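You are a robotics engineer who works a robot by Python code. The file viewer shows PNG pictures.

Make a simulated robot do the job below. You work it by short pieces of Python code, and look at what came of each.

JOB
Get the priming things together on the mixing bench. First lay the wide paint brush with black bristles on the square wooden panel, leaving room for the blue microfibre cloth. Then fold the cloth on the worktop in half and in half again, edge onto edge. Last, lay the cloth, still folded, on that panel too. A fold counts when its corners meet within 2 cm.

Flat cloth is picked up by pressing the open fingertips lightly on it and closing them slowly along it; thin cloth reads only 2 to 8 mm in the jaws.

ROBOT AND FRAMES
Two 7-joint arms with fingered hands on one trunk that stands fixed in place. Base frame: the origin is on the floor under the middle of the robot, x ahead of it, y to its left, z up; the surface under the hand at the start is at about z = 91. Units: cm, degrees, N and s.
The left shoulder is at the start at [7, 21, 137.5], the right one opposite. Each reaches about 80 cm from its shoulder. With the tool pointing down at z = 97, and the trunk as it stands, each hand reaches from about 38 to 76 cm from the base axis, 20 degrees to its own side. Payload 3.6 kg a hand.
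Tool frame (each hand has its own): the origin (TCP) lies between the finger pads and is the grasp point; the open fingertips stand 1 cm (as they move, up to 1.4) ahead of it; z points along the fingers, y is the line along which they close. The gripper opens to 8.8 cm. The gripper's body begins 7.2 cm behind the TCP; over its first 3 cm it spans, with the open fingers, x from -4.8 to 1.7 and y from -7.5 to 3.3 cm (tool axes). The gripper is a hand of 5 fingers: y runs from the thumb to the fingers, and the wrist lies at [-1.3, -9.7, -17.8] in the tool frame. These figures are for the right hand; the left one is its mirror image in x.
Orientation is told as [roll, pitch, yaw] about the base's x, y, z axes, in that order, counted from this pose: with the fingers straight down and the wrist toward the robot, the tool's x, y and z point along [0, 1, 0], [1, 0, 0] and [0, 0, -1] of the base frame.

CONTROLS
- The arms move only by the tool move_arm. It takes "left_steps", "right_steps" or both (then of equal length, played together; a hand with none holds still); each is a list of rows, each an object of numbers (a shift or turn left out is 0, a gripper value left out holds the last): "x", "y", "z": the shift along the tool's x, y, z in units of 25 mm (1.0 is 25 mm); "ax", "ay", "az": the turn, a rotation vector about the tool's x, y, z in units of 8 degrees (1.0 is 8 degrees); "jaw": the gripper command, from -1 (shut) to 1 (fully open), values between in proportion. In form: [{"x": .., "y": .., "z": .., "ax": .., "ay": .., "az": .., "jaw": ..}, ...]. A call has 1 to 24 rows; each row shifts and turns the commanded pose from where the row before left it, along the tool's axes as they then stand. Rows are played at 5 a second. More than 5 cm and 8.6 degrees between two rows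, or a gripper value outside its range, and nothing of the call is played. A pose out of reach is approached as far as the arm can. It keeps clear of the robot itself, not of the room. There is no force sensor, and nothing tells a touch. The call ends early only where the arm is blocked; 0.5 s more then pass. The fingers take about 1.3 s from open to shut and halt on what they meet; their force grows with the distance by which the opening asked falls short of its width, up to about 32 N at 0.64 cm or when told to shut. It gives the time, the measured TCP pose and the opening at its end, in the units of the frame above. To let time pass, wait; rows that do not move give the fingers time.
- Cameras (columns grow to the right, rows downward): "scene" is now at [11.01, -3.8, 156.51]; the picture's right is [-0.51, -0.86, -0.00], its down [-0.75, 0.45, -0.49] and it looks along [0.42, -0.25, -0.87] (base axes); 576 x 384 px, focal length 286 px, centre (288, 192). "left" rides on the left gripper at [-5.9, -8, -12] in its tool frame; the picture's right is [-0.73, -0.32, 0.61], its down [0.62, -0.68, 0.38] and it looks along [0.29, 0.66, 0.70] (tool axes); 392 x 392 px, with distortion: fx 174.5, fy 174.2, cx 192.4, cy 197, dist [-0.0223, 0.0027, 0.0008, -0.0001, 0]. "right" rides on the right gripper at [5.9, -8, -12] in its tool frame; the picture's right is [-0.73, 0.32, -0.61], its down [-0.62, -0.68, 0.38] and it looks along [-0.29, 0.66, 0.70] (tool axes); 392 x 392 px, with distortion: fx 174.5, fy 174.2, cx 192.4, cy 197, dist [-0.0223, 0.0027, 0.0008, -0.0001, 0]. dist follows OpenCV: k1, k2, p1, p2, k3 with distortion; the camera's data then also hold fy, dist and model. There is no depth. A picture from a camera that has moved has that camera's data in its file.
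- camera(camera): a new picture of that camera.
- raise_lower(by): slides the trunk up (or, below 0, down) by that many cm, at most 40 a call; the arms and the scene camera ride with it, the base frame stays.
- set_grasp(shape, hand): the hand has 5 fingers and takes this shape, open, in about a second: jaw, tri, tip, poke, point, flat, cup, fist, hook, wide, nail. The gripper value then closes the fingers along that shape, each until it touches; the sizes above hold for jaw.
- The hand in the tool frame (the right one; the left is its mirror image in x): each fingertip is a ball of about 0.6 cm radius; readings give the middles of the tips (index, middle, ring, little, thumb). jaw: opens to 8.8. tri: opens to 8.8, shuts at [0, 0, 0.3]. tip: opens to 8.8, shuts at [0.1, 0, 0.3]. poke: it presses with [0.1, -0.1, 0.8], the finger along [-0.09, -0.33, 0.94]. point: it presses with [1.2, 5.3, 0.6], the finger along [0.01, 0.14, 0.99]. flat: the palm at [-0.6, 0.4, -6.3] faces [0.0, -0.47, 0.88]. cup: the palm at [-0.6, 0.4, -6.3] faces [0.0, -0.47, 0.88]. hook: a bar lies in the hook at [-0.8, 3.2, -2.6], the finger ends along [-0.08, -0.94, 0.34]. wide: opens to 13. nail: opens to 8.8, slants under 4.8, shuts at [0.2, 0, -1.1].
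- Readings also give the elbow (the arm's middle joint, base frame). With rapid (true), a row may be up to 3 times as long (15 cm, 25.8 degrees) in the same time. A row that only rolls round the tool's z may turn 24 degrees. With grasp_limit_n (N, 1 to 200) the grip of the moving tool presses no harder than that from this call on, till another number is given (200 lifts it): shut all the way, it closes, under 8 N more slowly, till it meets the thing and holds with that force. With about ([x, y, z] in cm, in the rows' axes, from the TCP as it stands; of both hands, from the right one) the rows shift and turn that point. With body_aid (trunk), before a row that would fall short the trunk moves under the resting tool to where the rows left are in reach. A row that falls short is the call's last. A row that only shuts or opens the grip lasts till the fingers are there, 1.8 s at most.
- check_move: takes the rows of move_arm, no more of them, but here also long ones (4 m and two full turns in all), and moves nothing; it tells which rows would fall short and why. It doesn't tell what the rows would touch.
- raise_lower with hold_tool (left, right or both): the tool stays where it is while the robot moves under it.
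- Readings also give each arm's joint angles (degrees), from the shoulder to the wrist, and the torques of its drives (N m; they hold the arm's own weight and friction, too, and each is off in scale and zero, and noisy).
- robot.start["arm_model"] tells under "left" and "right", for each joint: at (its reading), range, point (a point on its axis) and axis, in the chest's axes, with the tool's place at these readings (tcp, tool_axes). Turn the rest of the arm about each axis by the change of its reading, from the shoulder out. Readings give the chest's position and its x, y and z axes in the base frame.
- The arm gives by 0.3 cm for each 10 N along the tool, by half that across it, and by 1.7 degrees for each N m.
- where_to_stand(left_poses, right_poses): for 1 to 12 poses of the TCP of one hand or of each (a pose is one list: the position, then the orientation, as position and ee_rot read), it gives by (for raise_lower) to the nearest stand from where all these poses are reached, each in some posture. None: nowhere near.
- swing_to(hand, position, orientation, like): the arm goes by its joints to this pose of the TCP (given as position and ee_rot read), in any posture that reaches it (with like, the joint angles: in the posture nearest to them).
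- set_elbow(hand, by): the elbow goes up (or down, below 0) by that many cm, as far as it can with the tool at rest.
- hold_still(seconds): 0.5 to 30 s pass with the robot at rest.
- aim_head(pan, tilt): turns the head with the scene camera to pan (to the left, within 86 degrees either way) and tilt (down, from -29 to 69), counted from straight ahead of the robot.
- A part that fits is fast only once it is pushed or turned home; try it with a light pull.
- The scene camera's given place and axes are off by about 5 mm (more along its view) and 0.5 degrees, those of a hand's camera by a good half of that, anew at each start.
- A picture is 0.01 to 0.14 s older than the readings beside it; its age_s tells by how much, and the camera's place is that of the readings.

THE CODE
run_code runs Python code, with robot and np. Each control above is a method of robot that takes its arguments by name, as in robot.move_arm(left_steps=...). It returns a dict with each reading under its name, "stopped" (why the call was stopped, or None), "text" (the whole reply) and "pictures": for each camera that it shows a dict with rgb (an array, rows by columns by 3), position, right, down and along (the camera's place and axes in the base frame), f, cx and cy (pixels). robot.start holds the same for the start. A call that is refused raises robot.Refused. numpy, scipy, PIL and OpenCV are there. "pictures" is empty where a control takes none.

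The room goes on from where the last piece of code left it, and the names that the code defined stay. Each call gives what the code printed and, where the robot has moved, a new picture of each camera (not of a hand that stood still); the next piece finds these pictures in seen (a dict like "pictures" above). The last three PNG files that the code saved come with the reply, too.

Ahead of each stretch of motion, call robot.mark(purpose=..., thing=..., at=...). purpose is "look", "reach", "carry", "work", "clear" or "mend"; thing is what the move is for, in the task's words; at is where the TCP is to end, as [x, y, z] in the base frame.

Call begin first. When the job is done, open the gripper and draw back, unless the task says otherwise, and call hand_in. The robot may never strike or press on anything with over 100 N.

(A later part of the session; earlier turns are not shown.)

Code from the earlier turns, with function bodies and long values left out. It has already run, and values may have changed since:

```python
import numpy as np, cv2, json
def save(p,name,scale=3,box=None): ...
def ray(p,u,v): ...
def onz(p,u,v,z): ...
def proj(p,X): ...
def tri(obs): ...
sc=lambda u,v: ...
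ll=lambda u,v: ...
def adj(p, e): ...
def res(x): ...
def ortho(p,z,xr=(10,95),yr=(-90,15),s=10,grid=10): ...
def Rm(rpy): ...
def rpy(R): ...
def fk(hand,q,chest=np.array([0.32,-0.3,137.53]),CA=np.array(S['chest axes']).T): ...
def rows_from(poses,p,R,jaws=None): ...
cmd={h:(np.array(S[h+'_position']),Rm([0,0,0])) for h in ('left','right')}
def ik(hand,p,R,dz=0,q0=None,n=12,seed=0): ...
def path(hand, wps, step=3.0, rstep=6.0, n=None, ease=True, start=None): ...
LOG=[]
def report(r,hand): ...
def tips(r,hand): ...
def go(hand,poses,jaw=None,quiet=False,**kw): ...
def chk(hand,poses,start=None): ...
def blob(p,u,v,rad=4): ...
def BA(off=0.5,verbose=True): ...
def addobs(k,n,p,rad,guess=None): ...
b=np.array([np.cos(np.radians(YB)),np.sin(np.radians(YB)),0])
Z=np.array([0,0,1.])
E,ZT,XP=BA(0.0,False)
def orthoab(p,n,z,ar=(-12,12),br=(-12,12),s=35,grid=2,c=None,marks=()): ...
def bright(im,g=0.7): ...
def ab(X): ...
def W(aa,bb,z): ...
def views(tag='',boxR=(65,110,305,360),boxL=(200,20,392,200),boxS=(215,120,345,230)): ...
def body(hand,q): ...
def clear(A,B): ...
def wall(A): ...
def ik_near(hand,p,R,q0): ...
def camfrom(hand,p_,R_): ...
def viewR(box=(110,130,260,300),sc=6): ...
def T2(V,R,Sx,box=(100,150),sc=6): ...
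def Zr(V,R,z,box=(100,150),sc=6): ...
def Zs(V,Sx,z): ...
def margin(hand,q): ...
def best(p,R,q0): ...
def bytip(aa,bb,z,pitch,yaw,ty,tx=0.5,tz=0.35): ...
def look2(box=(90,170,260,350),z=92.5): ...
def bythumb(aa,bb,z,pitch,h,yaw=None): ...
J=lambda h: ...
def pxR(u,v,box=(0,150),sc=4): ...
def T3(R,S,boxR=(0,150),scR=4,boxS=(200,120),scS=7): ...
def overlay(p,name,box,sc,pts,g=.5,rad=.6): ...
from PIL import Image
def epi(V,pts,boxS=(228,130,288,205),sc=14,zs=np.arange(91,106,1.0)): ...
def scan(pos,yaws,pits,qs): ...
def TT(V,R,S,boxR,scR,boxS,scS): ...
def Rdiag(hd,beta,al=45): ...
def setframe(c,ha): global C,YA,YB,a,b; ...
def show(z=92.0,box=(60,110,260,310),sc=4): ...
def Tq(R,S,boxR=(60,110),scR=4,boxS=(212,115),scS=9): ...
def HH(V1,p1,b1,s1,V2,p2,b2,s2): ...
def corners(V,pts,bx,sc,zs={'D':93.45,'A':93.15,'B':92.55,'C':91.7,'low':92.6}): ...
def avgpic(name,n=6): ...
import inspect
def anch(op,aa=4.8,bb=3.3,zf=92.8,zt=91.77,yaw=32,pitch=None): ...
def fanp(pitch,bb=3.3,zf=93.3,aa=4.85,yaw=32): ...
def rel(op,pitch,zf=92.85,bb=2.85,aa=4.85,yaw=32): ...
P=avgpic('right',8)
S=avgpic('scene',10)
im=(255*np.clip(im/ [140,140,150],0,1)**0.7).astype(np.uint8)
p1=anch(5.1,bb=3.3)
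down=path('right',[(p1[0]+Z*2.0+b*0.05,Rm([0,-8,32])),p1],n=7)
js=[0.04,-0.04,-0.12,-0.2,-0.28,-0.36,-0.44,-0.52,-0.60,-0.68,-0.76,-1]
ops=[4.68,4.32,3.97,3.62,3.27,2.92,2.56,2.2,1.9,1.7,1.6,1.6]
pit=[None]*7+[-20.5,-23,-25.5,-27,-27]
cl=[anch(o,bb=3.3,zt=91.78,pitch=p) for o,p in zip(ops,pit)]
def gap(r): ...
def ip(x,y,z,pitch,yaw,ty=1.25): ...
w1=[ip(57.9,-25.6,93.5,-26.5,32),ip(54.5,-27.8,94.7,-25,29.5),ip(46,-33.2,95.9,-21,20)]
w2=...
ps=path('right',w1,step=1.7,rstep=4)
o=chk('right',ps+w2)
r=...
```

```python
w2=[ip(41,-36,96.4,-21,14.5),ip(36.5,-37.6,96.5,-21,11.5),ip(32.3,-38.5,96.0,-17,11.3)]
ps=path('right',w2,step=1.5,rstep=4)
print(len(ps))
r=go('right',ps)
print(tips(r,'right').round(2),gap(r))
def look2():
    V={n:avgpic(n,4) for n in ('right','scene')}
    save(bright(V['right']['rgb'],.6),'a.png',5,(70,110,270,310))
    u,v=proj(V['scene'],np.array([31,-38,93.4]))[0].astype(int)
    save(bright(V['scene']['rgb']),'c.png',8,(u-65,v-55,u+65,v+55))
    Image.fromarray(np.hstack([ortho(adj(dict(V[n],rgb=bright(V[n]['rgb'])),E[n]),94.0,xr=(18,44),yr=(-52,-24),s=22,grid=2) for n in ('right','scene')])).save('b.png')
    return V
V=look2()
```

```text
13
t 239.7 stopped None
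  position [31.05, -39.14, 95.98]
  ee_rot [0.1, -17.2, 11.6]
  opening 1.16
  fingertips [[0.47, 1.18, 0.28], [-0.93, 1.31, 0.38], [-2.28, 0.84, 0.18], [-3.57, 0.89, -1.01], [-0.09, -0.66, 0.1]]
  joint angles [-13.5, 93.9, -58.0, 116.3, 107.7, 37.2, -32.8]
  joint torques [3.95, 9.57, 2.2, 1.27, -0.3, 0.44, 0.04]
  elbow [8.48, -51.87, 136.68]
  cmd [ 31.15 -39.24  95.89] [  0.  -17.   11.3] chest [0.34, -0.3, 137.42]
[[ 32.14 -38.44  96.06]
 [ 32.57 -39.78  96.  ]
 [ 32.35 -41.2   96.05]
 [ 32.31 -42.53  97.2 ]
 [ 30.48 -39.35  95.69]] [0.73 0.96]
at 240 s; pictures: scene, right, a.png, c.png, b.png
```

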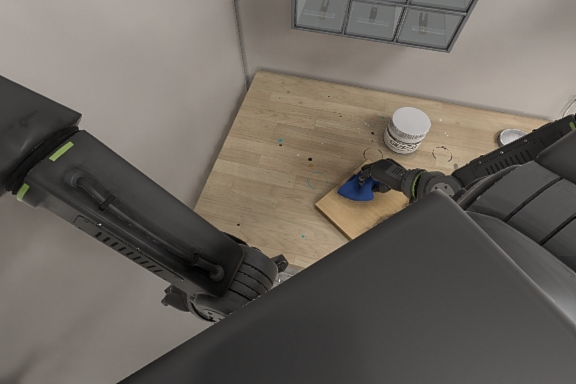

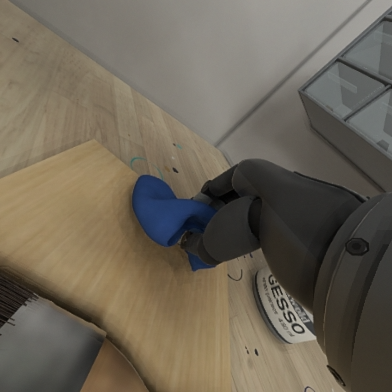

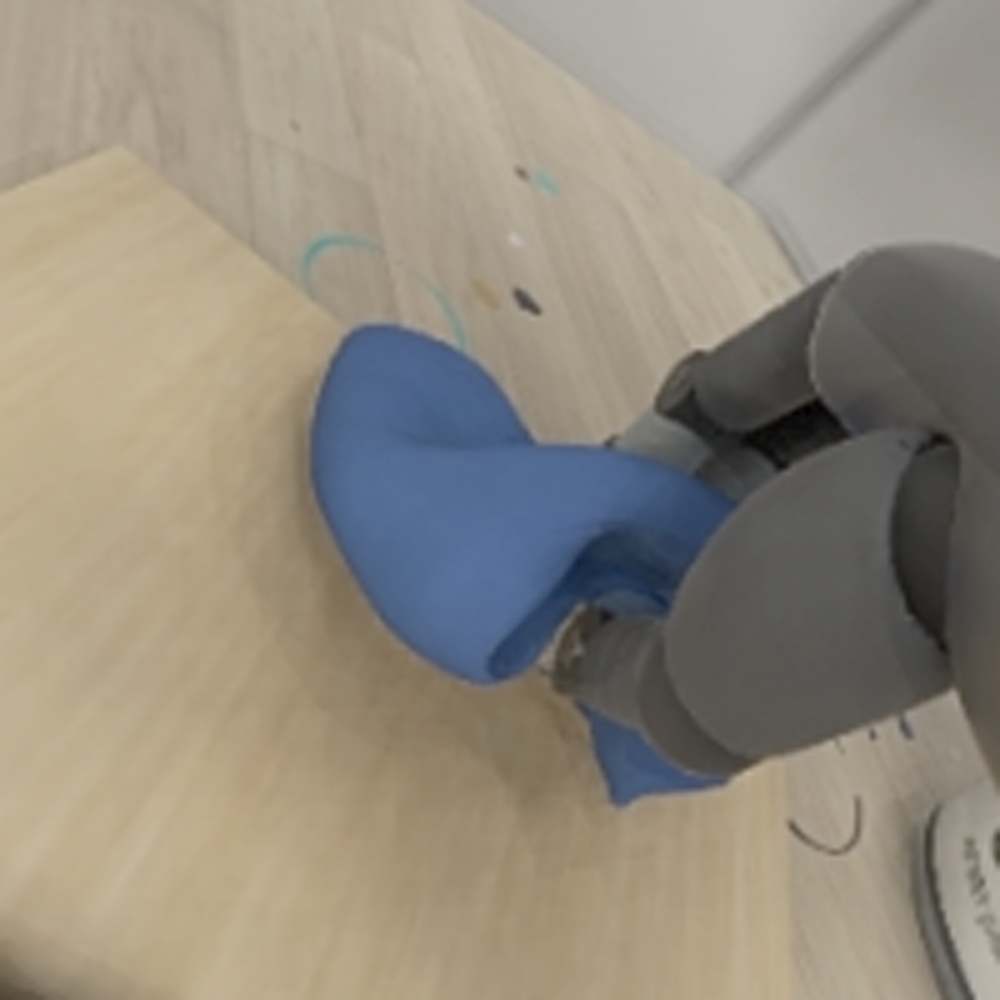

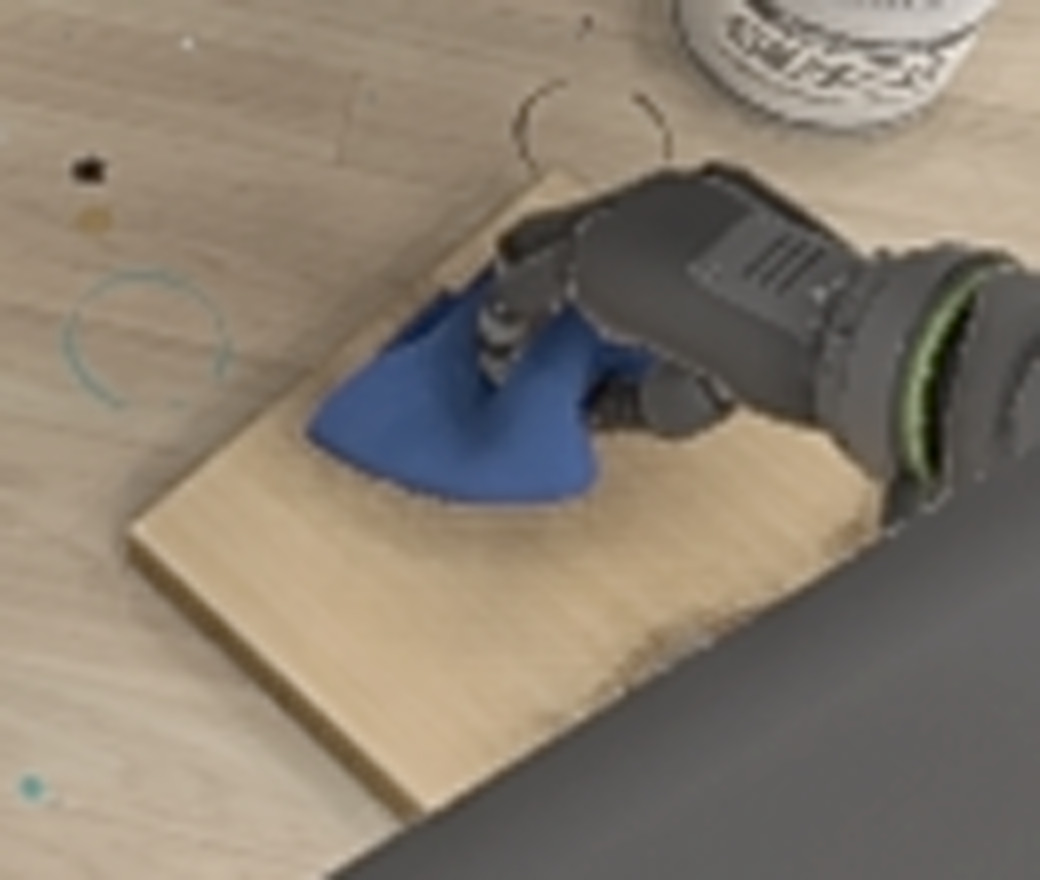

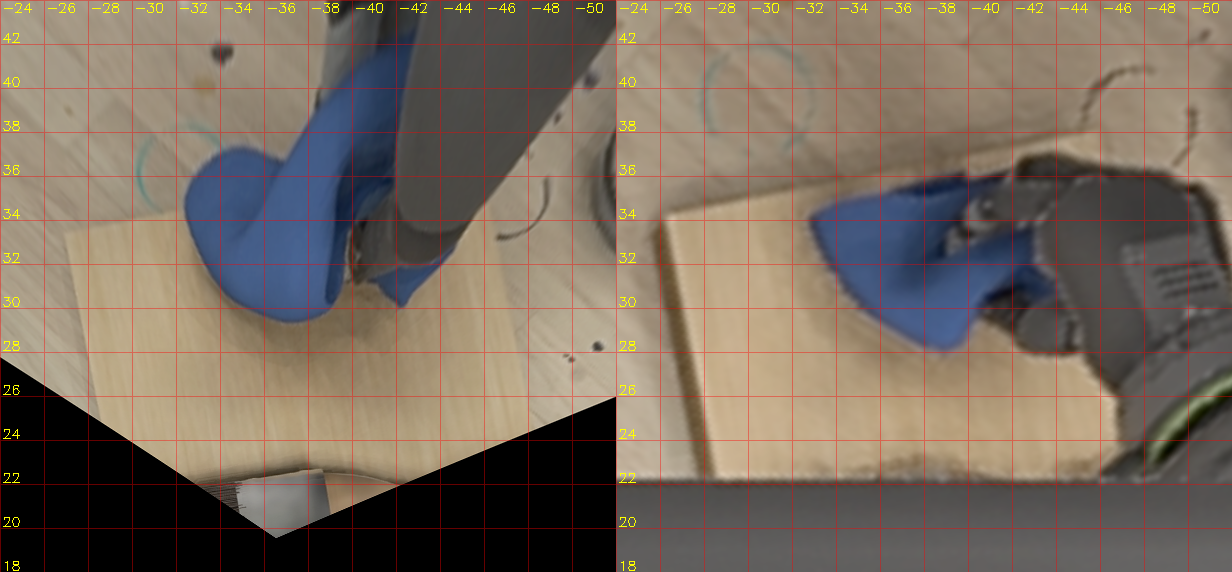

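```python
S=avgpic('scene',12)
u,v=proj(S,np.array([33,-38,94]))[0].astype(int)
im=S['rgb'][v-25:v+22,u-30:u+25].astype(float)
save((255*np.clip(im/190,0,1)**0.55).astype(np.uint8),'c.png',20)
Image.fromarray(ortho(adj(dict(S,rgb=bright(S['rgb'],.5)),E['scene']),93.6,xr=(26,40),yr=(-47,-30),s=55,grid=1)).save('b.png')
```

```text
at 240 s; pictures: c.png, b.png
```

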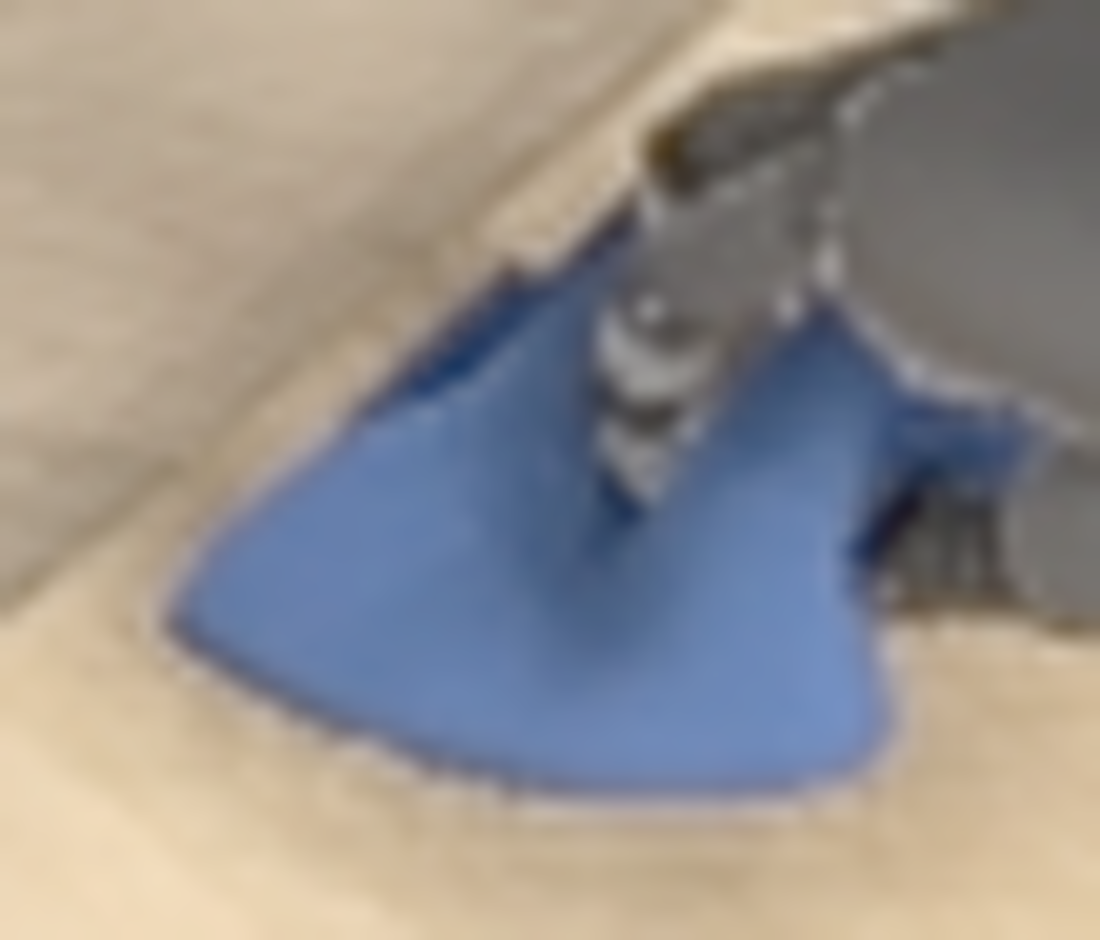

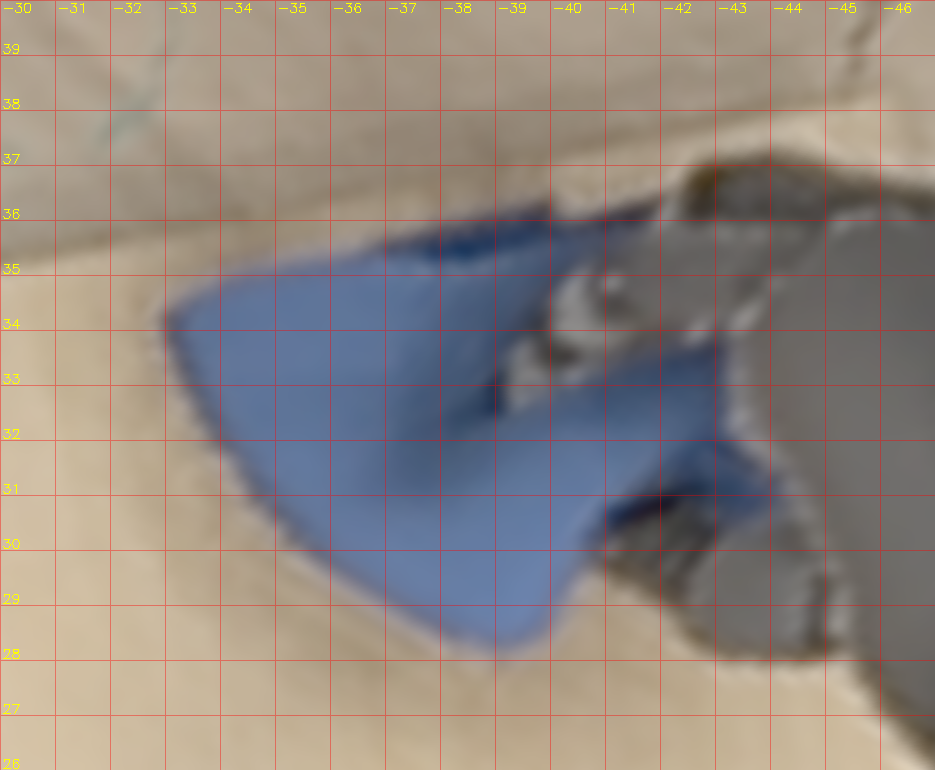

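```python
lay=path('right',[ip(31.5,-38.6,95.8,-6,11.3),ip(30.95,-38.7,95.65,10,11.3),ip(30.8,-38.75,95.5,20,11.3)],n=9)
X0=(30.75,-38.75)
seq=[(0.7,20,95.2,None),(1.3,18,95.1,-0.7),(2.0,14,95.1,-0.55),(2.7,11,95.1,-0.39),(3.4,8,95.1,-0.23),(4.1,6,95.1,-0.07),(4.7,5,95.1,0.07),(5.1,5,95.15,0.16)]
relp=[ip(*X0,z,p,11.3,ty=max(o/2+0.58,1.2)) for o,p,z,j in seq]
pu=np.array([.981,.196,0]);pv=np.array([-.196,.981,0])
out=path('right',[(relp[-1][0]+Z*1.6+pu*0.3,Rm([0,5,11.3])),(relp[-1][0]+Z*5.2+pu*1.3-pv*0.6,Rm([0,9,12])),(np.array([35.5,-43.2,102.6]),Rm([0,17,14]))],n=9,start=relp[-1])
o=chk('right',lay+relp[:1]+relp[-1:]+out)
if o['text'].startswith('every row'):
    robot.mark(purpose='carry',thing='blue microfibre cloth',at=[float(x) for x in relp[0][0]])
    r=go('right',lay+relp[:1])
    print(tips(r,'right').round(2),gap(r))
    V=look2()
```

```text
every row is in reach
right fingertips at the last pose, as now bent (base frame): [[36.4, -42.4, 102.0], [36.9, -43.8, 101.9], [36.9, -45.2, 102.2], [37.5, -46.4, 103.3], [34.9, -43.4, 102.7]]
t 242.0 stopped None
  position [29.78, -39.45, 95.85]
  ee_rot [0.0, 19.9, 11.1]
  opening 0.77
  fingertips [[0.44, 0.96, 0.27], [-0.87, 1.14, 0.27], [-2.32, 0.68, 0.09], [-3.6, 0.83, -1.01], [-0.1, -0.88, 0.26]]
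  joint angles [-58.0, 127.8, -15.6, 118.8, 162.1, 17.7, -47.6]
  joint torques [9.53, 4.17, 1.27, -0.64, -0.07, 0.2, 0.0]
  elbow [24.05, -45.75, 144.83]
  cmd [ 29.83 -39.44  95.86] [-0.  20.  11.3] chest [0.32, -0.22, 137.61]
[[ 30.49 -38.86  95.27]
 [ 30.91 -40.12  95.21]
 [ 30.82 -41.61  95.53]
 [ 31.58 -42.77  96.52]
 [ 28.9  -39.72  95.91]] [0.72 0.96]
at 244 s; pictures: scene, right, a.png, c.png, b.png
```

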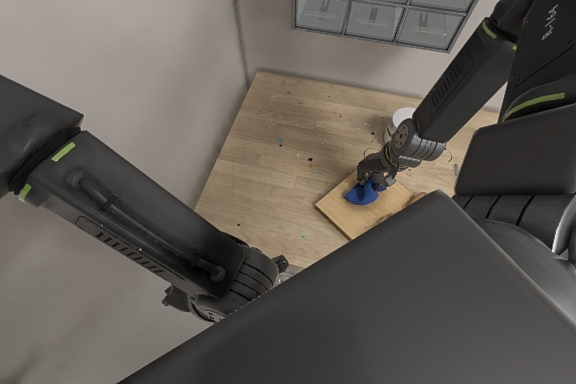

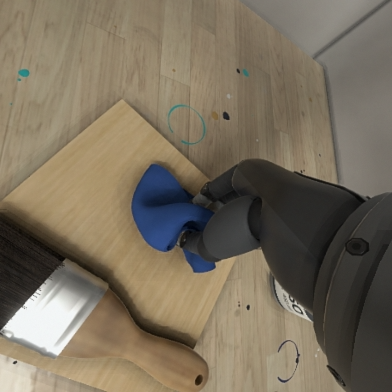

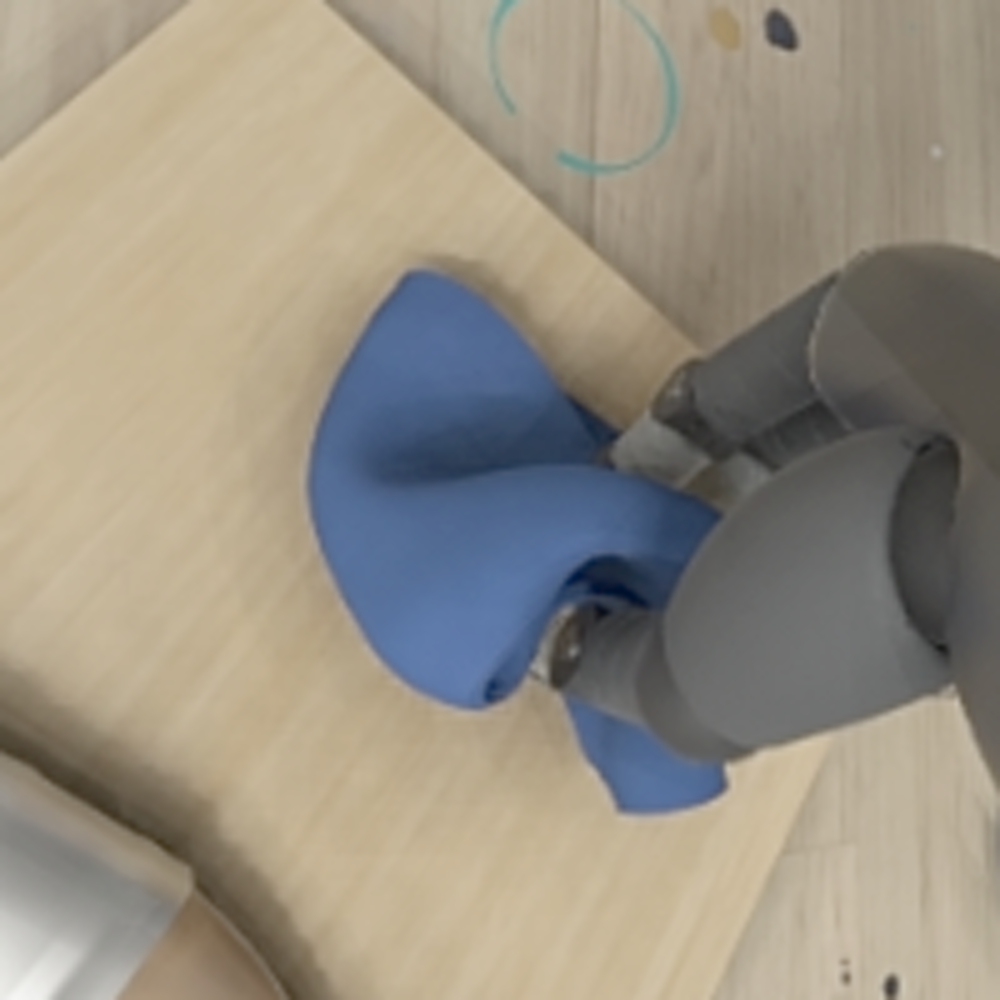

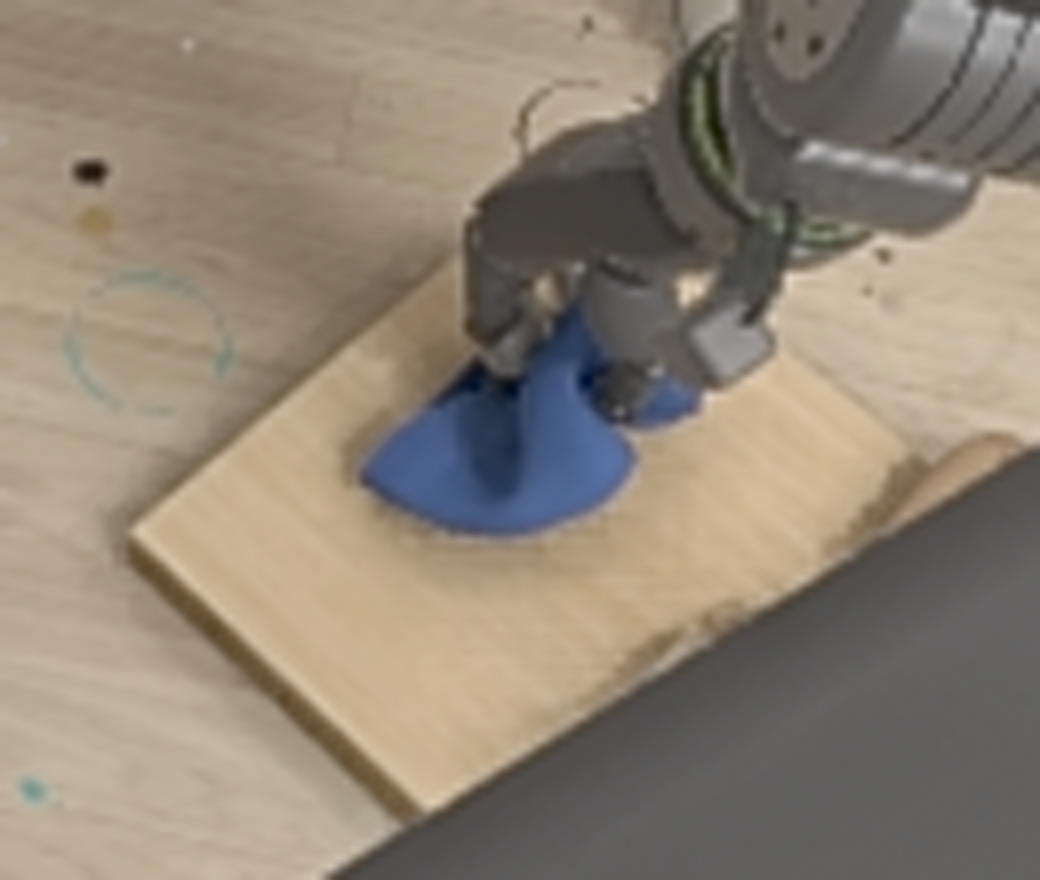

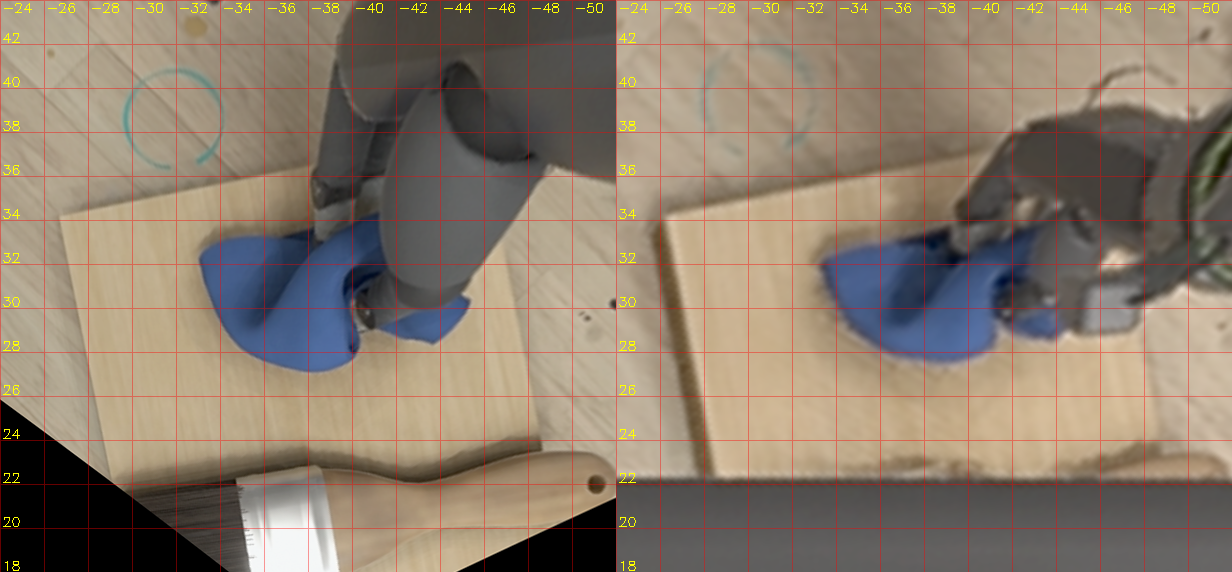

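```python
robot.mark(purpose='clear',thing='blue microfibre cloth',at=[float(x) for x in out[-1][0]])
r=go('right',relp[1:]+out,jaw=[s[3] for s in seq[1:]]+[None]*len(out))
print(tips(r,'right').round(2))
V={n:avgpic(n,6) for n in ('right','scene')}
save(bright(V['right']['rgb'],.6),'a.png',7,(10,145,180,305))
u,v=proj(V['scene'],np.array([31,-38,93.4]))[0].astype(int)
save(bright(V['scene']['rgb']),'c.png',8,(u-65,v-55,u+65,v+55))
Image.fromarray(np.hstack([ortho(adj(dict(V[n],rgb=bright(V[n]['rgb'])),E[n]),94.7,xr=(20,40),yr=(-48,-28),s=32,grid=2) for n in ('right','scene')])).save('b.png')
print(V['right']['position'])
```

```text
t 247.6 stopped None
  position [35.63, -43.22, 102.68]
  ee_rot [0.5, 17.0, 13.8]
  opening 5.13
  fingertips [[0.52, 3.08, 0.27], [-0.92, 3.22, 0.25], [-2.35, 3.23, -0.06], [-3.57, 3.32, -1.02], [0.0, -3.26, 0.33]]
  joint angles [-40.0, 129.0, -22.4, 113.6, 142.5, 1.2, -29.7]
  joint torques [10.87, 6.64, 1.65, -1.45, -0.02, 0.25, 0.01]
  elbow [20.77, -45.35, 149.6]
  cmd [ 35.5 -43.2 102.6] [ 0. 17. 14.] chest [0.32, -0.24, 137.4]
[[ 38.29 -42.03 101.53]
 [ 38.77 -43.39 101.49]
 [ 39.2  -44.76 101.77]
 [ 39.85 -45.87 102.65]
 [ 32.51 -43.98 103.32]]
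[ 30.28 -38.42 116.46]
at 248 s; pictures: scene, right, a.png, c.png, b.png
```

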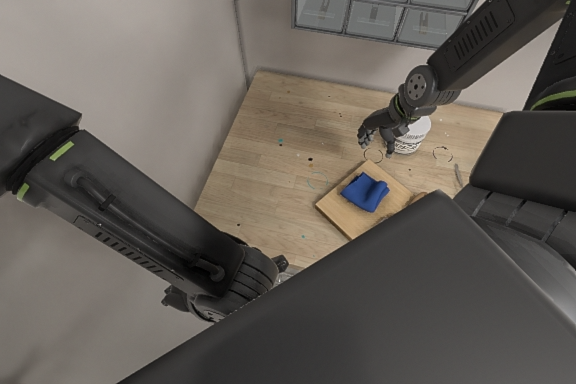

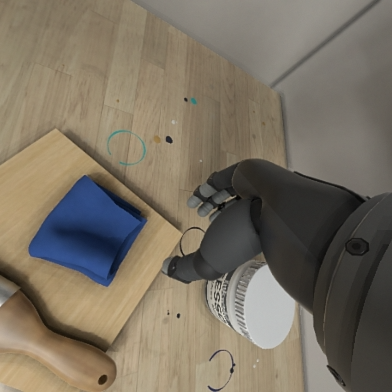

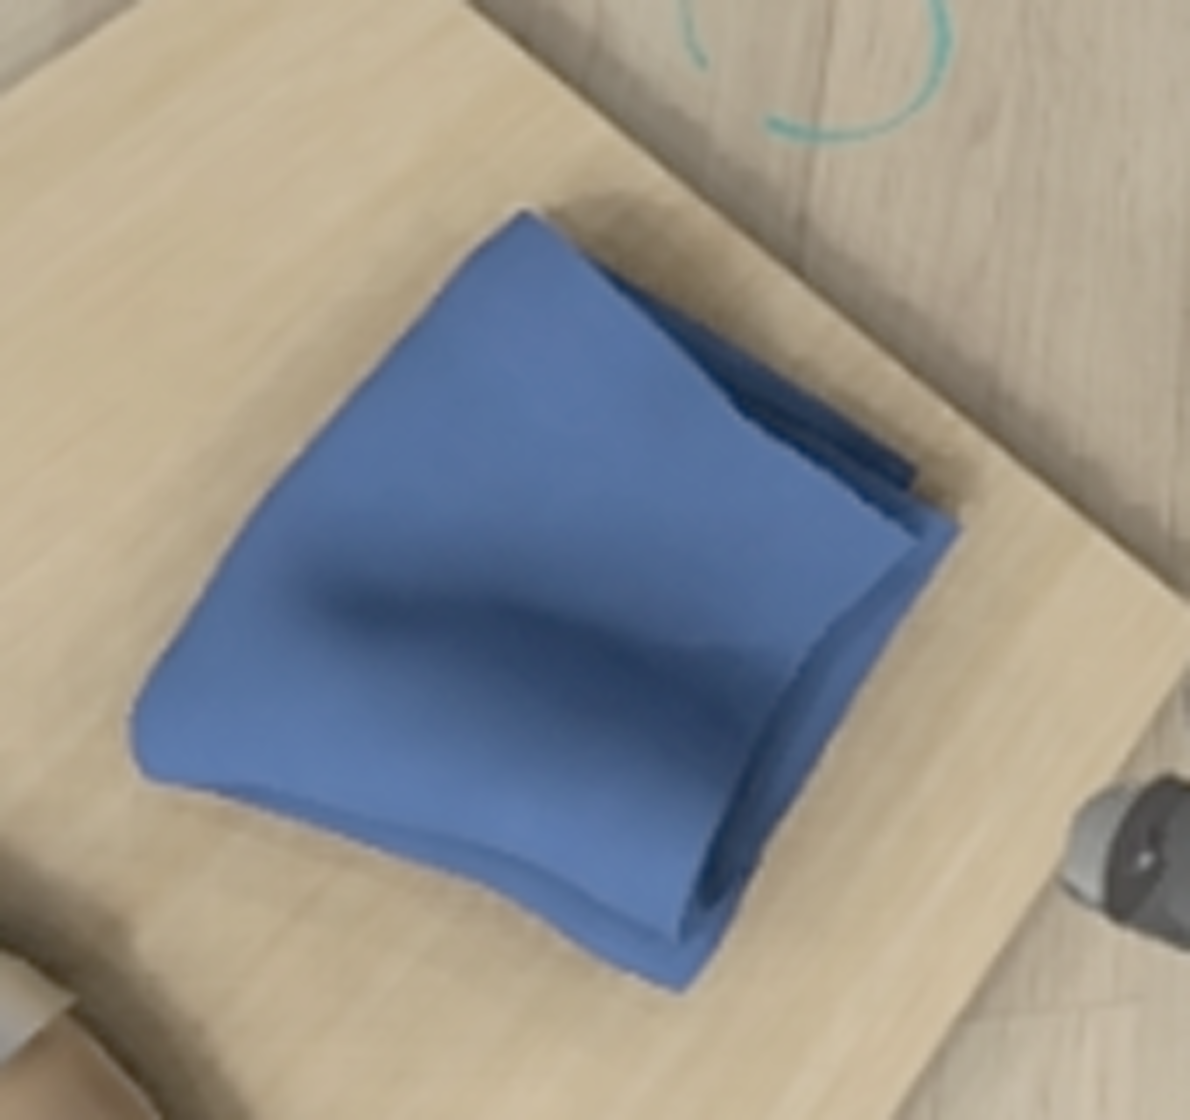

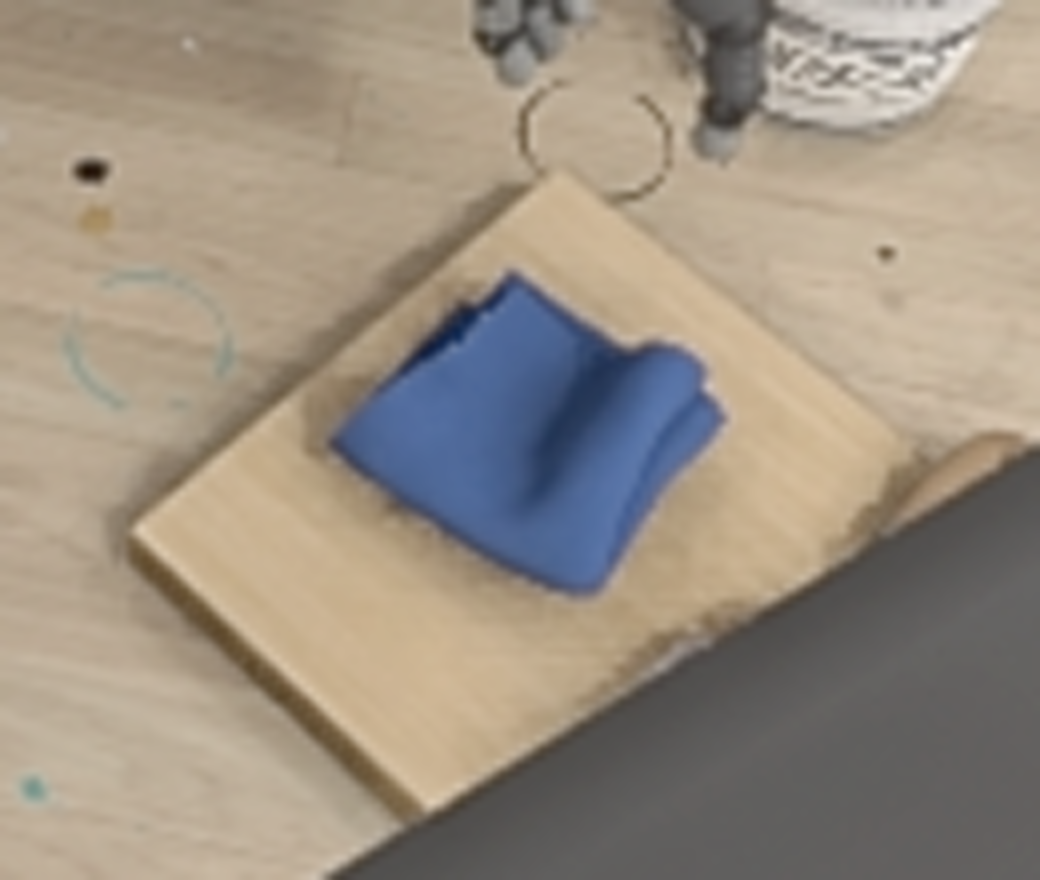

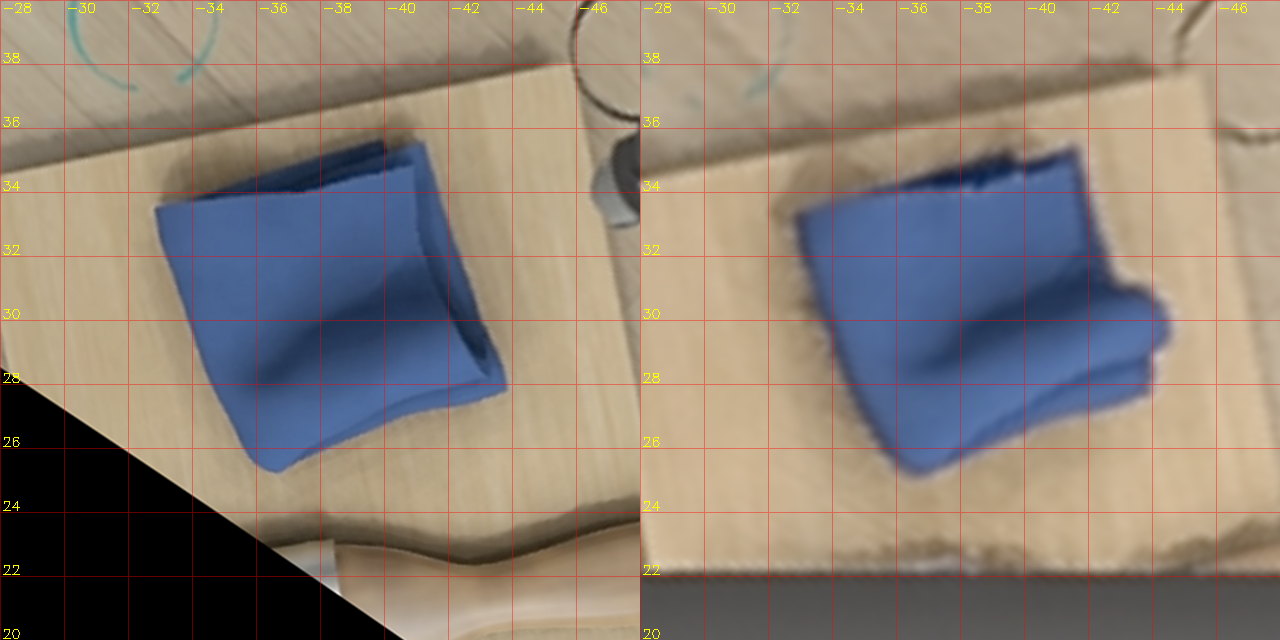

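```python
V={n:avgpic(n,14) for n in ('right','scene')}
bR=(110,195,160,250);bS=(352,163,387,193)
im=V['right']['rgb'][bR[1]:bR[3],bR[0]:bR[2]].astype(float)
save((255*np.clip(im/[150,150,160],0,1)**0.55).astype(np.uint8),'a.png',20)
im=V['scene']['rgb'][bS[1]:bS[3],bS[0]:bS[2]].astype(float)
save((255*np.clip(im/190,0,1)**0.6).astype(np.uint8),'c.png',30)
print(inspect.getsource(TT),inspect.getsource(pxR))
```

```text
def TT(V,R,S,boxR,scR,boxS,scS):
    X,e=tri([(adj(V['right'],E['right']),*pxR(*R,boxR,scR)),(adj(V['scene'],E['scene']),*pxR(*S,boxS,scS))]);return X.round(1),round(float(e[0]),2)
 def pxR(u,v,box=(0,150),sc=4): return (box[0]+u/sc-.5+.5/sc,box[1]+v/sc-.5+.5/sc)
at 248 s; pictures: a.png, c.png
```

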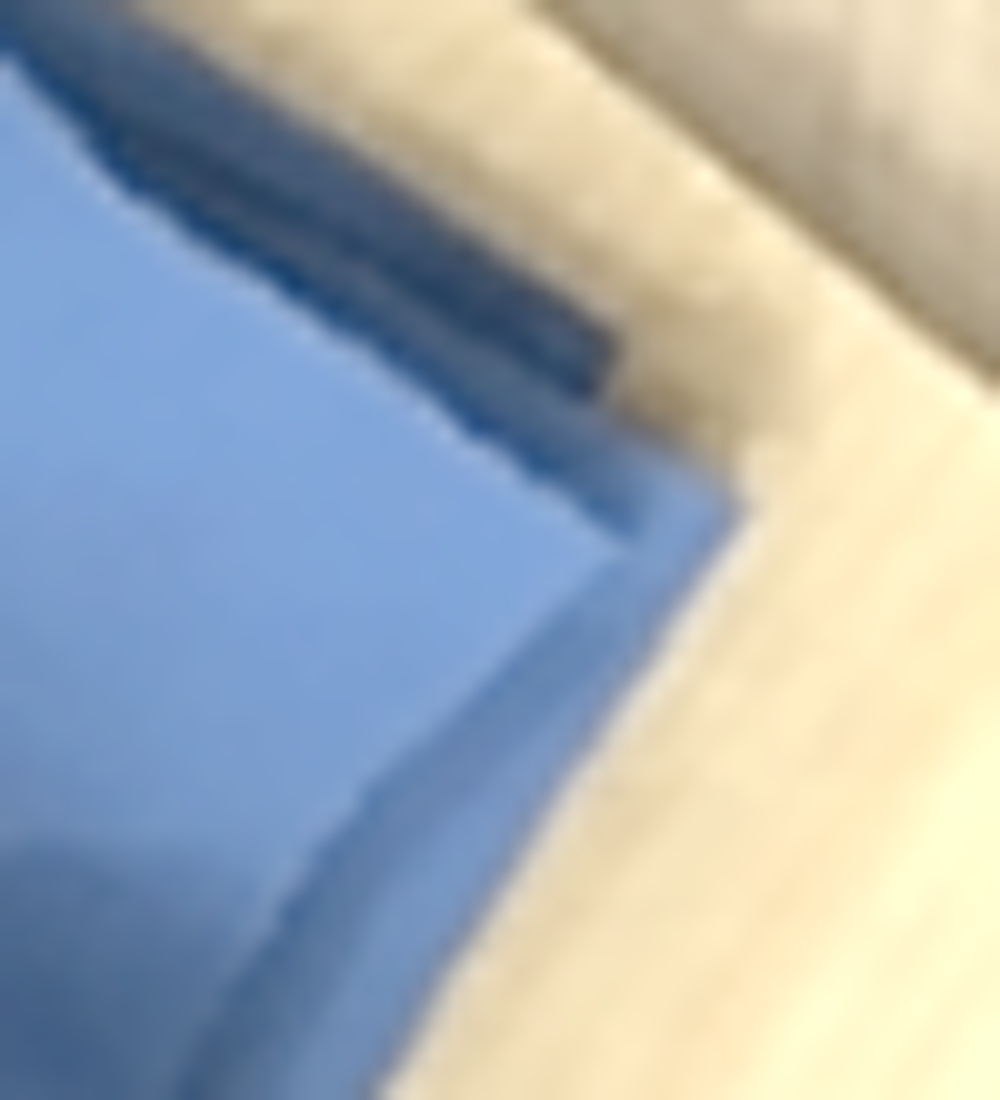

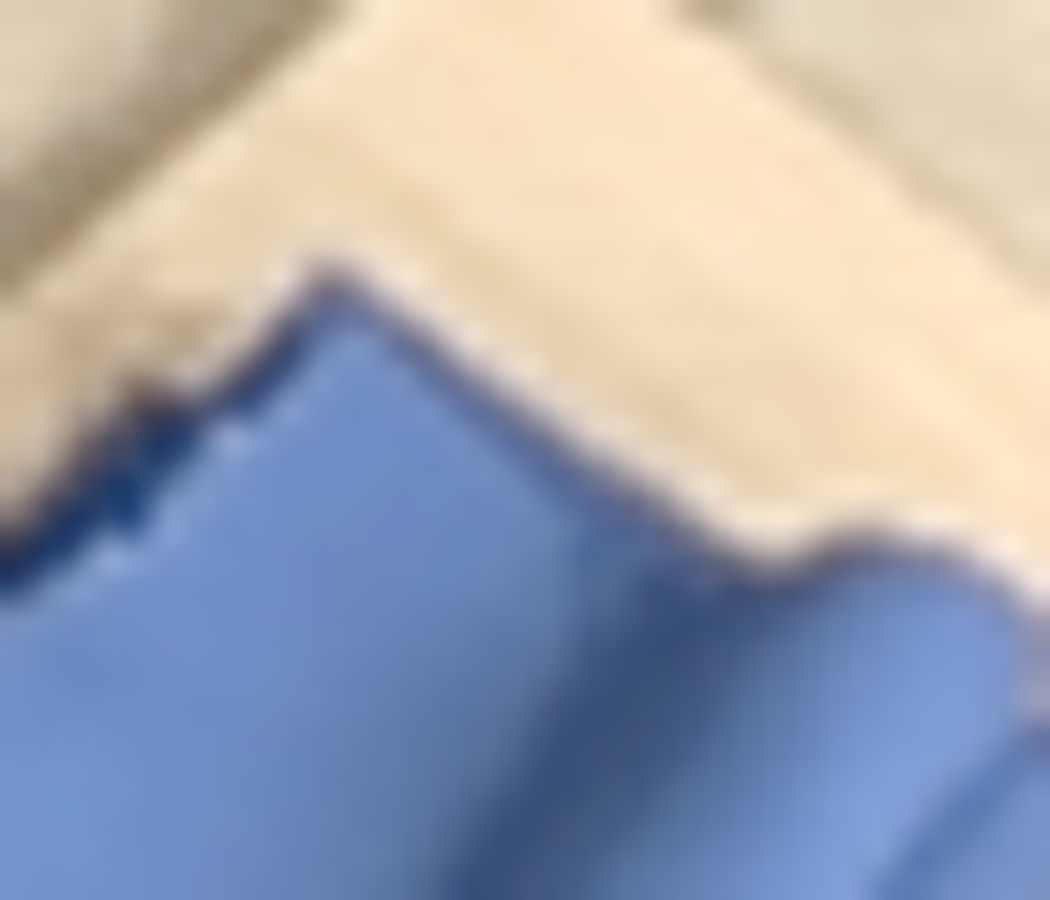

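```python
def T2(R,S):
    X,e=tri([(adj(V['right'],E['right']),*pxR(*R,bR[:2],20)),(adj(V['scene'],E['scene']),*pxR(*S,bS[:2],30))]);return X,e
pts={'C':T2((625,342),(140,375)),'A':T2((752,505),(328,252)),'D':T2((640,552),(348,308))}
for k,(X,e) in pts.items(): print(k,X.round(2),np.round(e,2))
for k,l in ('CD','CA','AD'):
    d=pts[k][0]-pts[l][0];print(k,l,np.linalg.norm(d[:2]).round(2),np.linalg.norm(d).round(2))
pr=adj(V['right'],E['right'])
for zs in ({'C':93.7,'A':95.0,'D':95.4},{'C':93.9,'A':94.9,'D':95.3}):
    o={k:onz(pr,*pxR(*uv,bR[:2],20),zs[k]) for k,uv in {'C':(625,342),'A':(752,505),'D':(640,552)}.items()}
    print({k+l:(round(float(np.linalg.norm((o[k]-o[l])[:2])),2),round(float(np.linalg.norm(o[k]-o[l])),2)) for k,l in ('CD','CA','AD')})
```

```text
C [ 35.78 -40.03  93.83] [0.08 0.08]
A [ 35.3  -41.15  95.54] [0.11 0.11]
D [ 34.67 -40.91  95.63] [0.05 0.05]
C D 1.42 2.29
C A 1.22 2.1
A D 0.67 0.68
{'CD': (1.45, 2.23), 'CA': (1.23, 1.79), 'AD': (0.82, 0.91)}
{'CD': (1.41, 1.99), 'CA': (1.24, 1.59), 'AD': (0.83, 0.92)}
at 248 s; pictures: none, as the robot has not moved
```

```python
print([ (r['time_s'],list(r.get('pictures',{}).keys())) for h,j,c,r in LOG[-24:]])
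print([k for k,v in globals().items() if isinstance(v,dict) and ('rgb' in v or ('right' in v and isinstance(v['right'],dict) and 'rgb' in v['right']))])
```

```text
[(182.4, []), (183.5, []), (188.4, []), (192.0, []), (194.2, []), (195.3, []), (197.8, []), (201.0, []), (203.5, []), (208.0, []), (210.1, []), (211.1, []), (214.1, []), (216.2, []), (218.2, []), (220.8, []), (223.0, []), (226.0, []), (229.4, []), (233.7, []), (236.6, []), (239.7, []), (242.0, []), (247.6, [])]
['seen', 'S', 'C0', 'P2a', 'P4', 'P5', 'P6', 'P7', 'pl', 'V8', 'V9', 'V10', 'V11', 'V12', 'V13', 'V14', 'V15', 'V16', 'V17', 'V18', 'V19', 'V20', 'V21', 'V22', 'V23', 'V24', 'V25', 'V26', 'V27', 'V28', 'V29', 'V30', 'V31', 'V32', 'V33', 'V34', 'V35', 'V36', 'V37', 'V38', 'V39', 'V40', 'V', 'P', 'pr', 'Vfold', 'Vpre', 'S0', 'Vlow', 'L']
at 248 s; pictures: none, as the robot has not moved
```

```python
ims=[]
for k in ('V39','V40','Vfold','Vpre','Vlow'):
    v=globals()[k]
    if 'right' in v:
        print(k,ab(v['right']['position']))
        im=orthoab(v['right'],'right',92.4,ar=(-4,13),br=(-6,11),s=34);cv2.putText(im,k,(40,40),0,1,(255,255,255),2);ims.append(im)
while len(ims)<6: ims.append(np.zeros_like(ims[0]))
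Image.fromarray(np.vstack([np.hstack(ims[:3]),np.hstack(ims[3:6])])).save('b.png')
```

```text
V39 [-15.33   2.67 107.98]
V40 [ -3.42   5.57 106.81]
Vfold [  6.     8.13 112.48]
Vpre [  0.73  -8.06 111.33]
Vlow [  0.24  -8.98 110.38]
at 248 s; pictures: b.png
```

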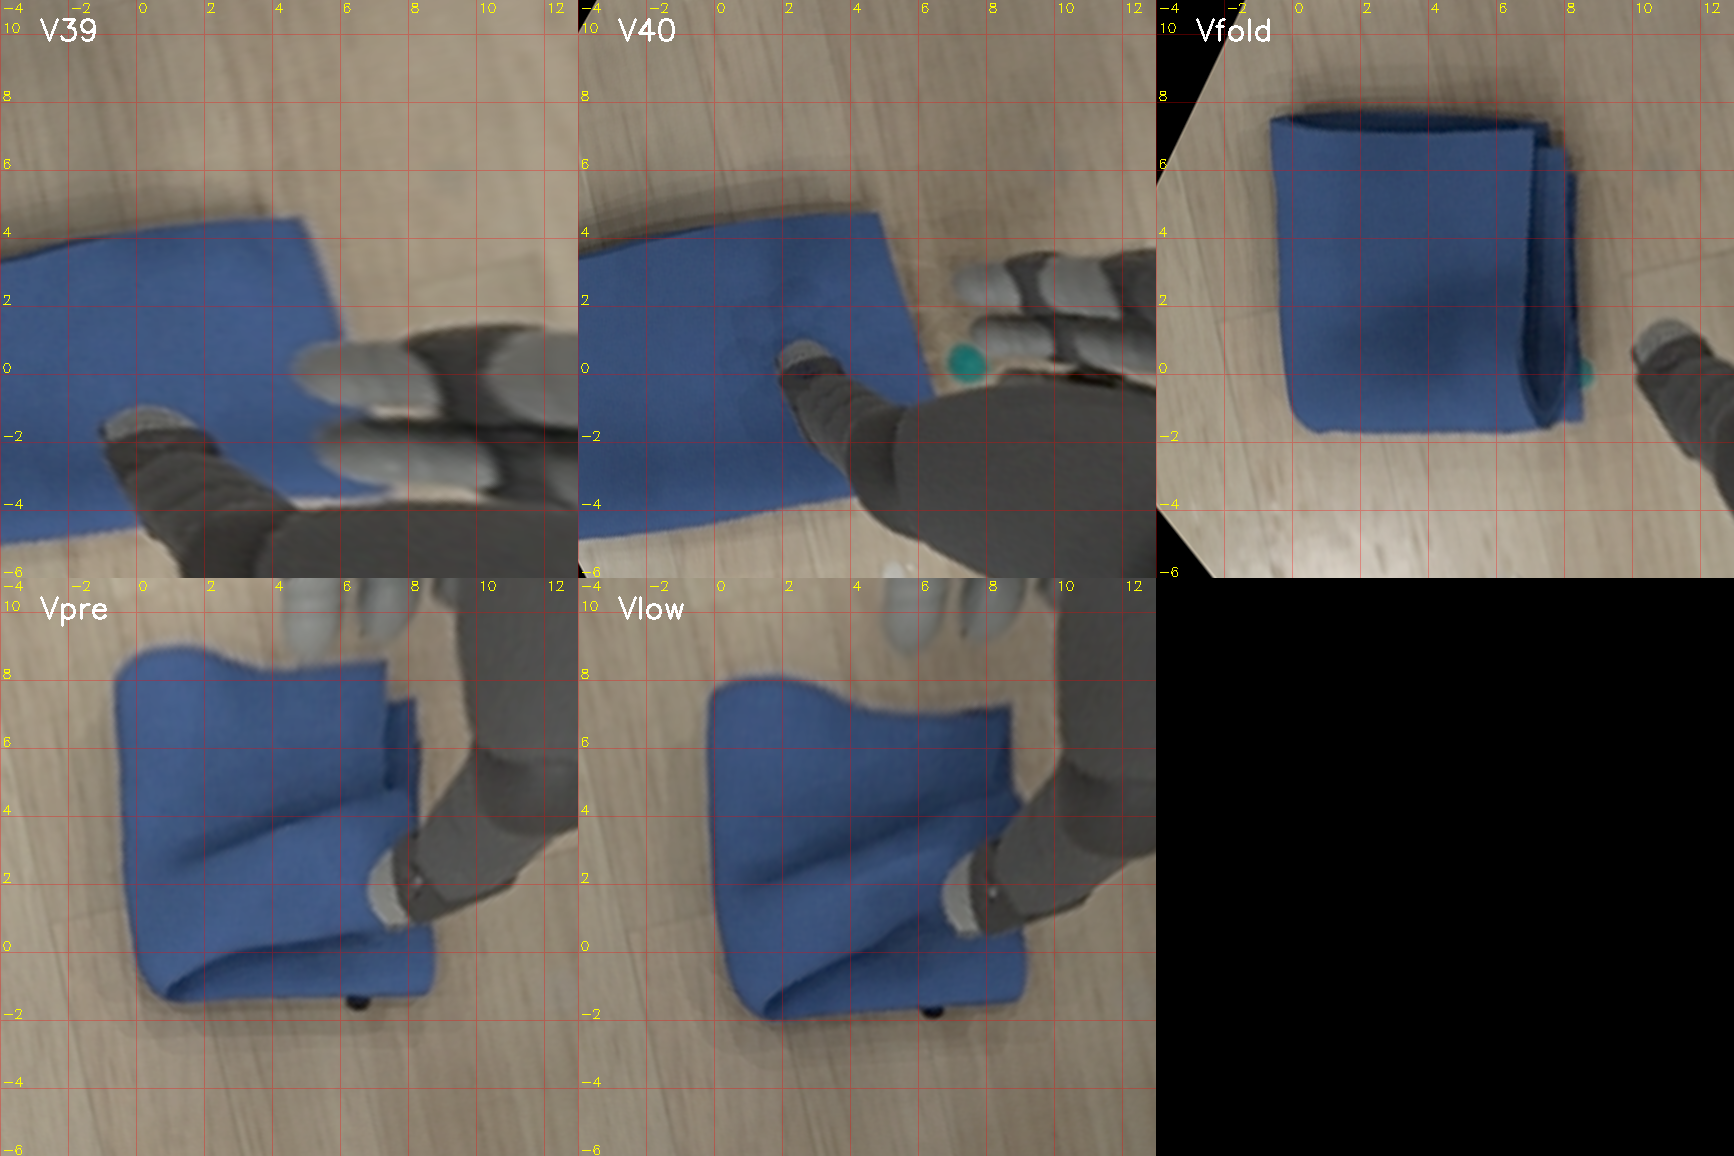

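```python
q0=np.array(r['right_joint angles'])
Bp=np.array([34.6,-41.3,94.5]);ea=np.array([.29,-.956,0]);eb=np.array([.956,.29,0])
cr=np.array([-0.73,0.32,-0.61]);cd=np.array([-0.62,-0.68,0.38]);ca=np.array([-0.29,0.66,0.70])
for P_,e_ in [((37,-39,103),(0,-15,95)),((38,-38,103),(0,-15,100)),((39,-38,103),(0,-10,110)),((40,-40,103),(0,-5,100)),((39,-37,103),(0,-15,120)),((41,-42,103),(0,5,90))]:
    P_=np.array(P_,float);R_=Rm(e_)
    cam=dict(V['right']);cam.update(position=P_+R_@np.array([5.9,-8,-12]),right=R_@cr,down=R_@cd,along=R_@ca)
    d=cam['position']-Bp;wr=P_+R_@np.array([-1.3,-9.7,-17.8])
    print(P_,e_,'ang a,b',np.degrees(np.arctan2([d@ea,d@eb],d[2])).round(),'px',proj(cam,Bp).round(),'wrist',wr.round(),round(74.4-(.69*wr[0]-.72*wr[1]),1),best(P_,R_,q0))
```

```text
[ 37. -39. 103.] (0, -15, 95) ang a,b [ 24. -16.] px [[108. 267.]] wrist [ 40. -53. 118.] 9.1 (np.float64(1.18), 0, array([ -66.,  108.,   19.,   85.,  164.,  -64., -130.]), array([ 18., -50., 139.]))
[ 38. -38. 103.] (0, -15, 100) ang a,b [24. -9.] px [[ 93. 265.]] wrist [ 42. -52. 118.] 8.5 (np.float64(1.81), 0, array([ -66.,  112.,   19.,   85.,  164.,  -64., -132.]), array([ 19., -49., 140.]))
[ 39. -38. 103.] (0, -10, 110) ang a,b [24. -1.] px [[ 92. 243.]] wrist [ 45. -49. 119.] 8.1 (np.float64(1.61), 0, array([ -66.,  120.,   16.,   84.,  164.,  -65., -137.]), array([ 23., -47., 141.]))
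[ 40. -40. 103.] (0, -5, 100) ang a,b [23. -4.] px [[101. 227.]] wrist [ 43. -51. 120.] 8.0 (np.float64(0.69), 0, array([ -66.,  118.,   17.,   82.,  164.,  -61., -131.]), array([ 22., -48., 141.]))
[ 39. -37. 103.] (0, -15, 120) ang a,b [27.  7.] px [[ 81. 244.]] wrist [ 47. -48. 118.] 7.0 (np.float64(3.09), 0, array([ -66.,  124.,   15.,   84.,  164.,  -70., -143.]), array([ 24., -46., 142.]))
[ 41. -42. 103.] (0, 5, 90) ang a,b [19. -5.] px [[109. 206.]] wrist [ 42. -50. 122.] 9.1 (np.float64(0.0), 2, array([ -64.,  114.,   19.,   84.,  152.,  -52., -115.]), array([ 20., -49., 141.]))
at 248 s; pictures: none, as the robot has not moved
```

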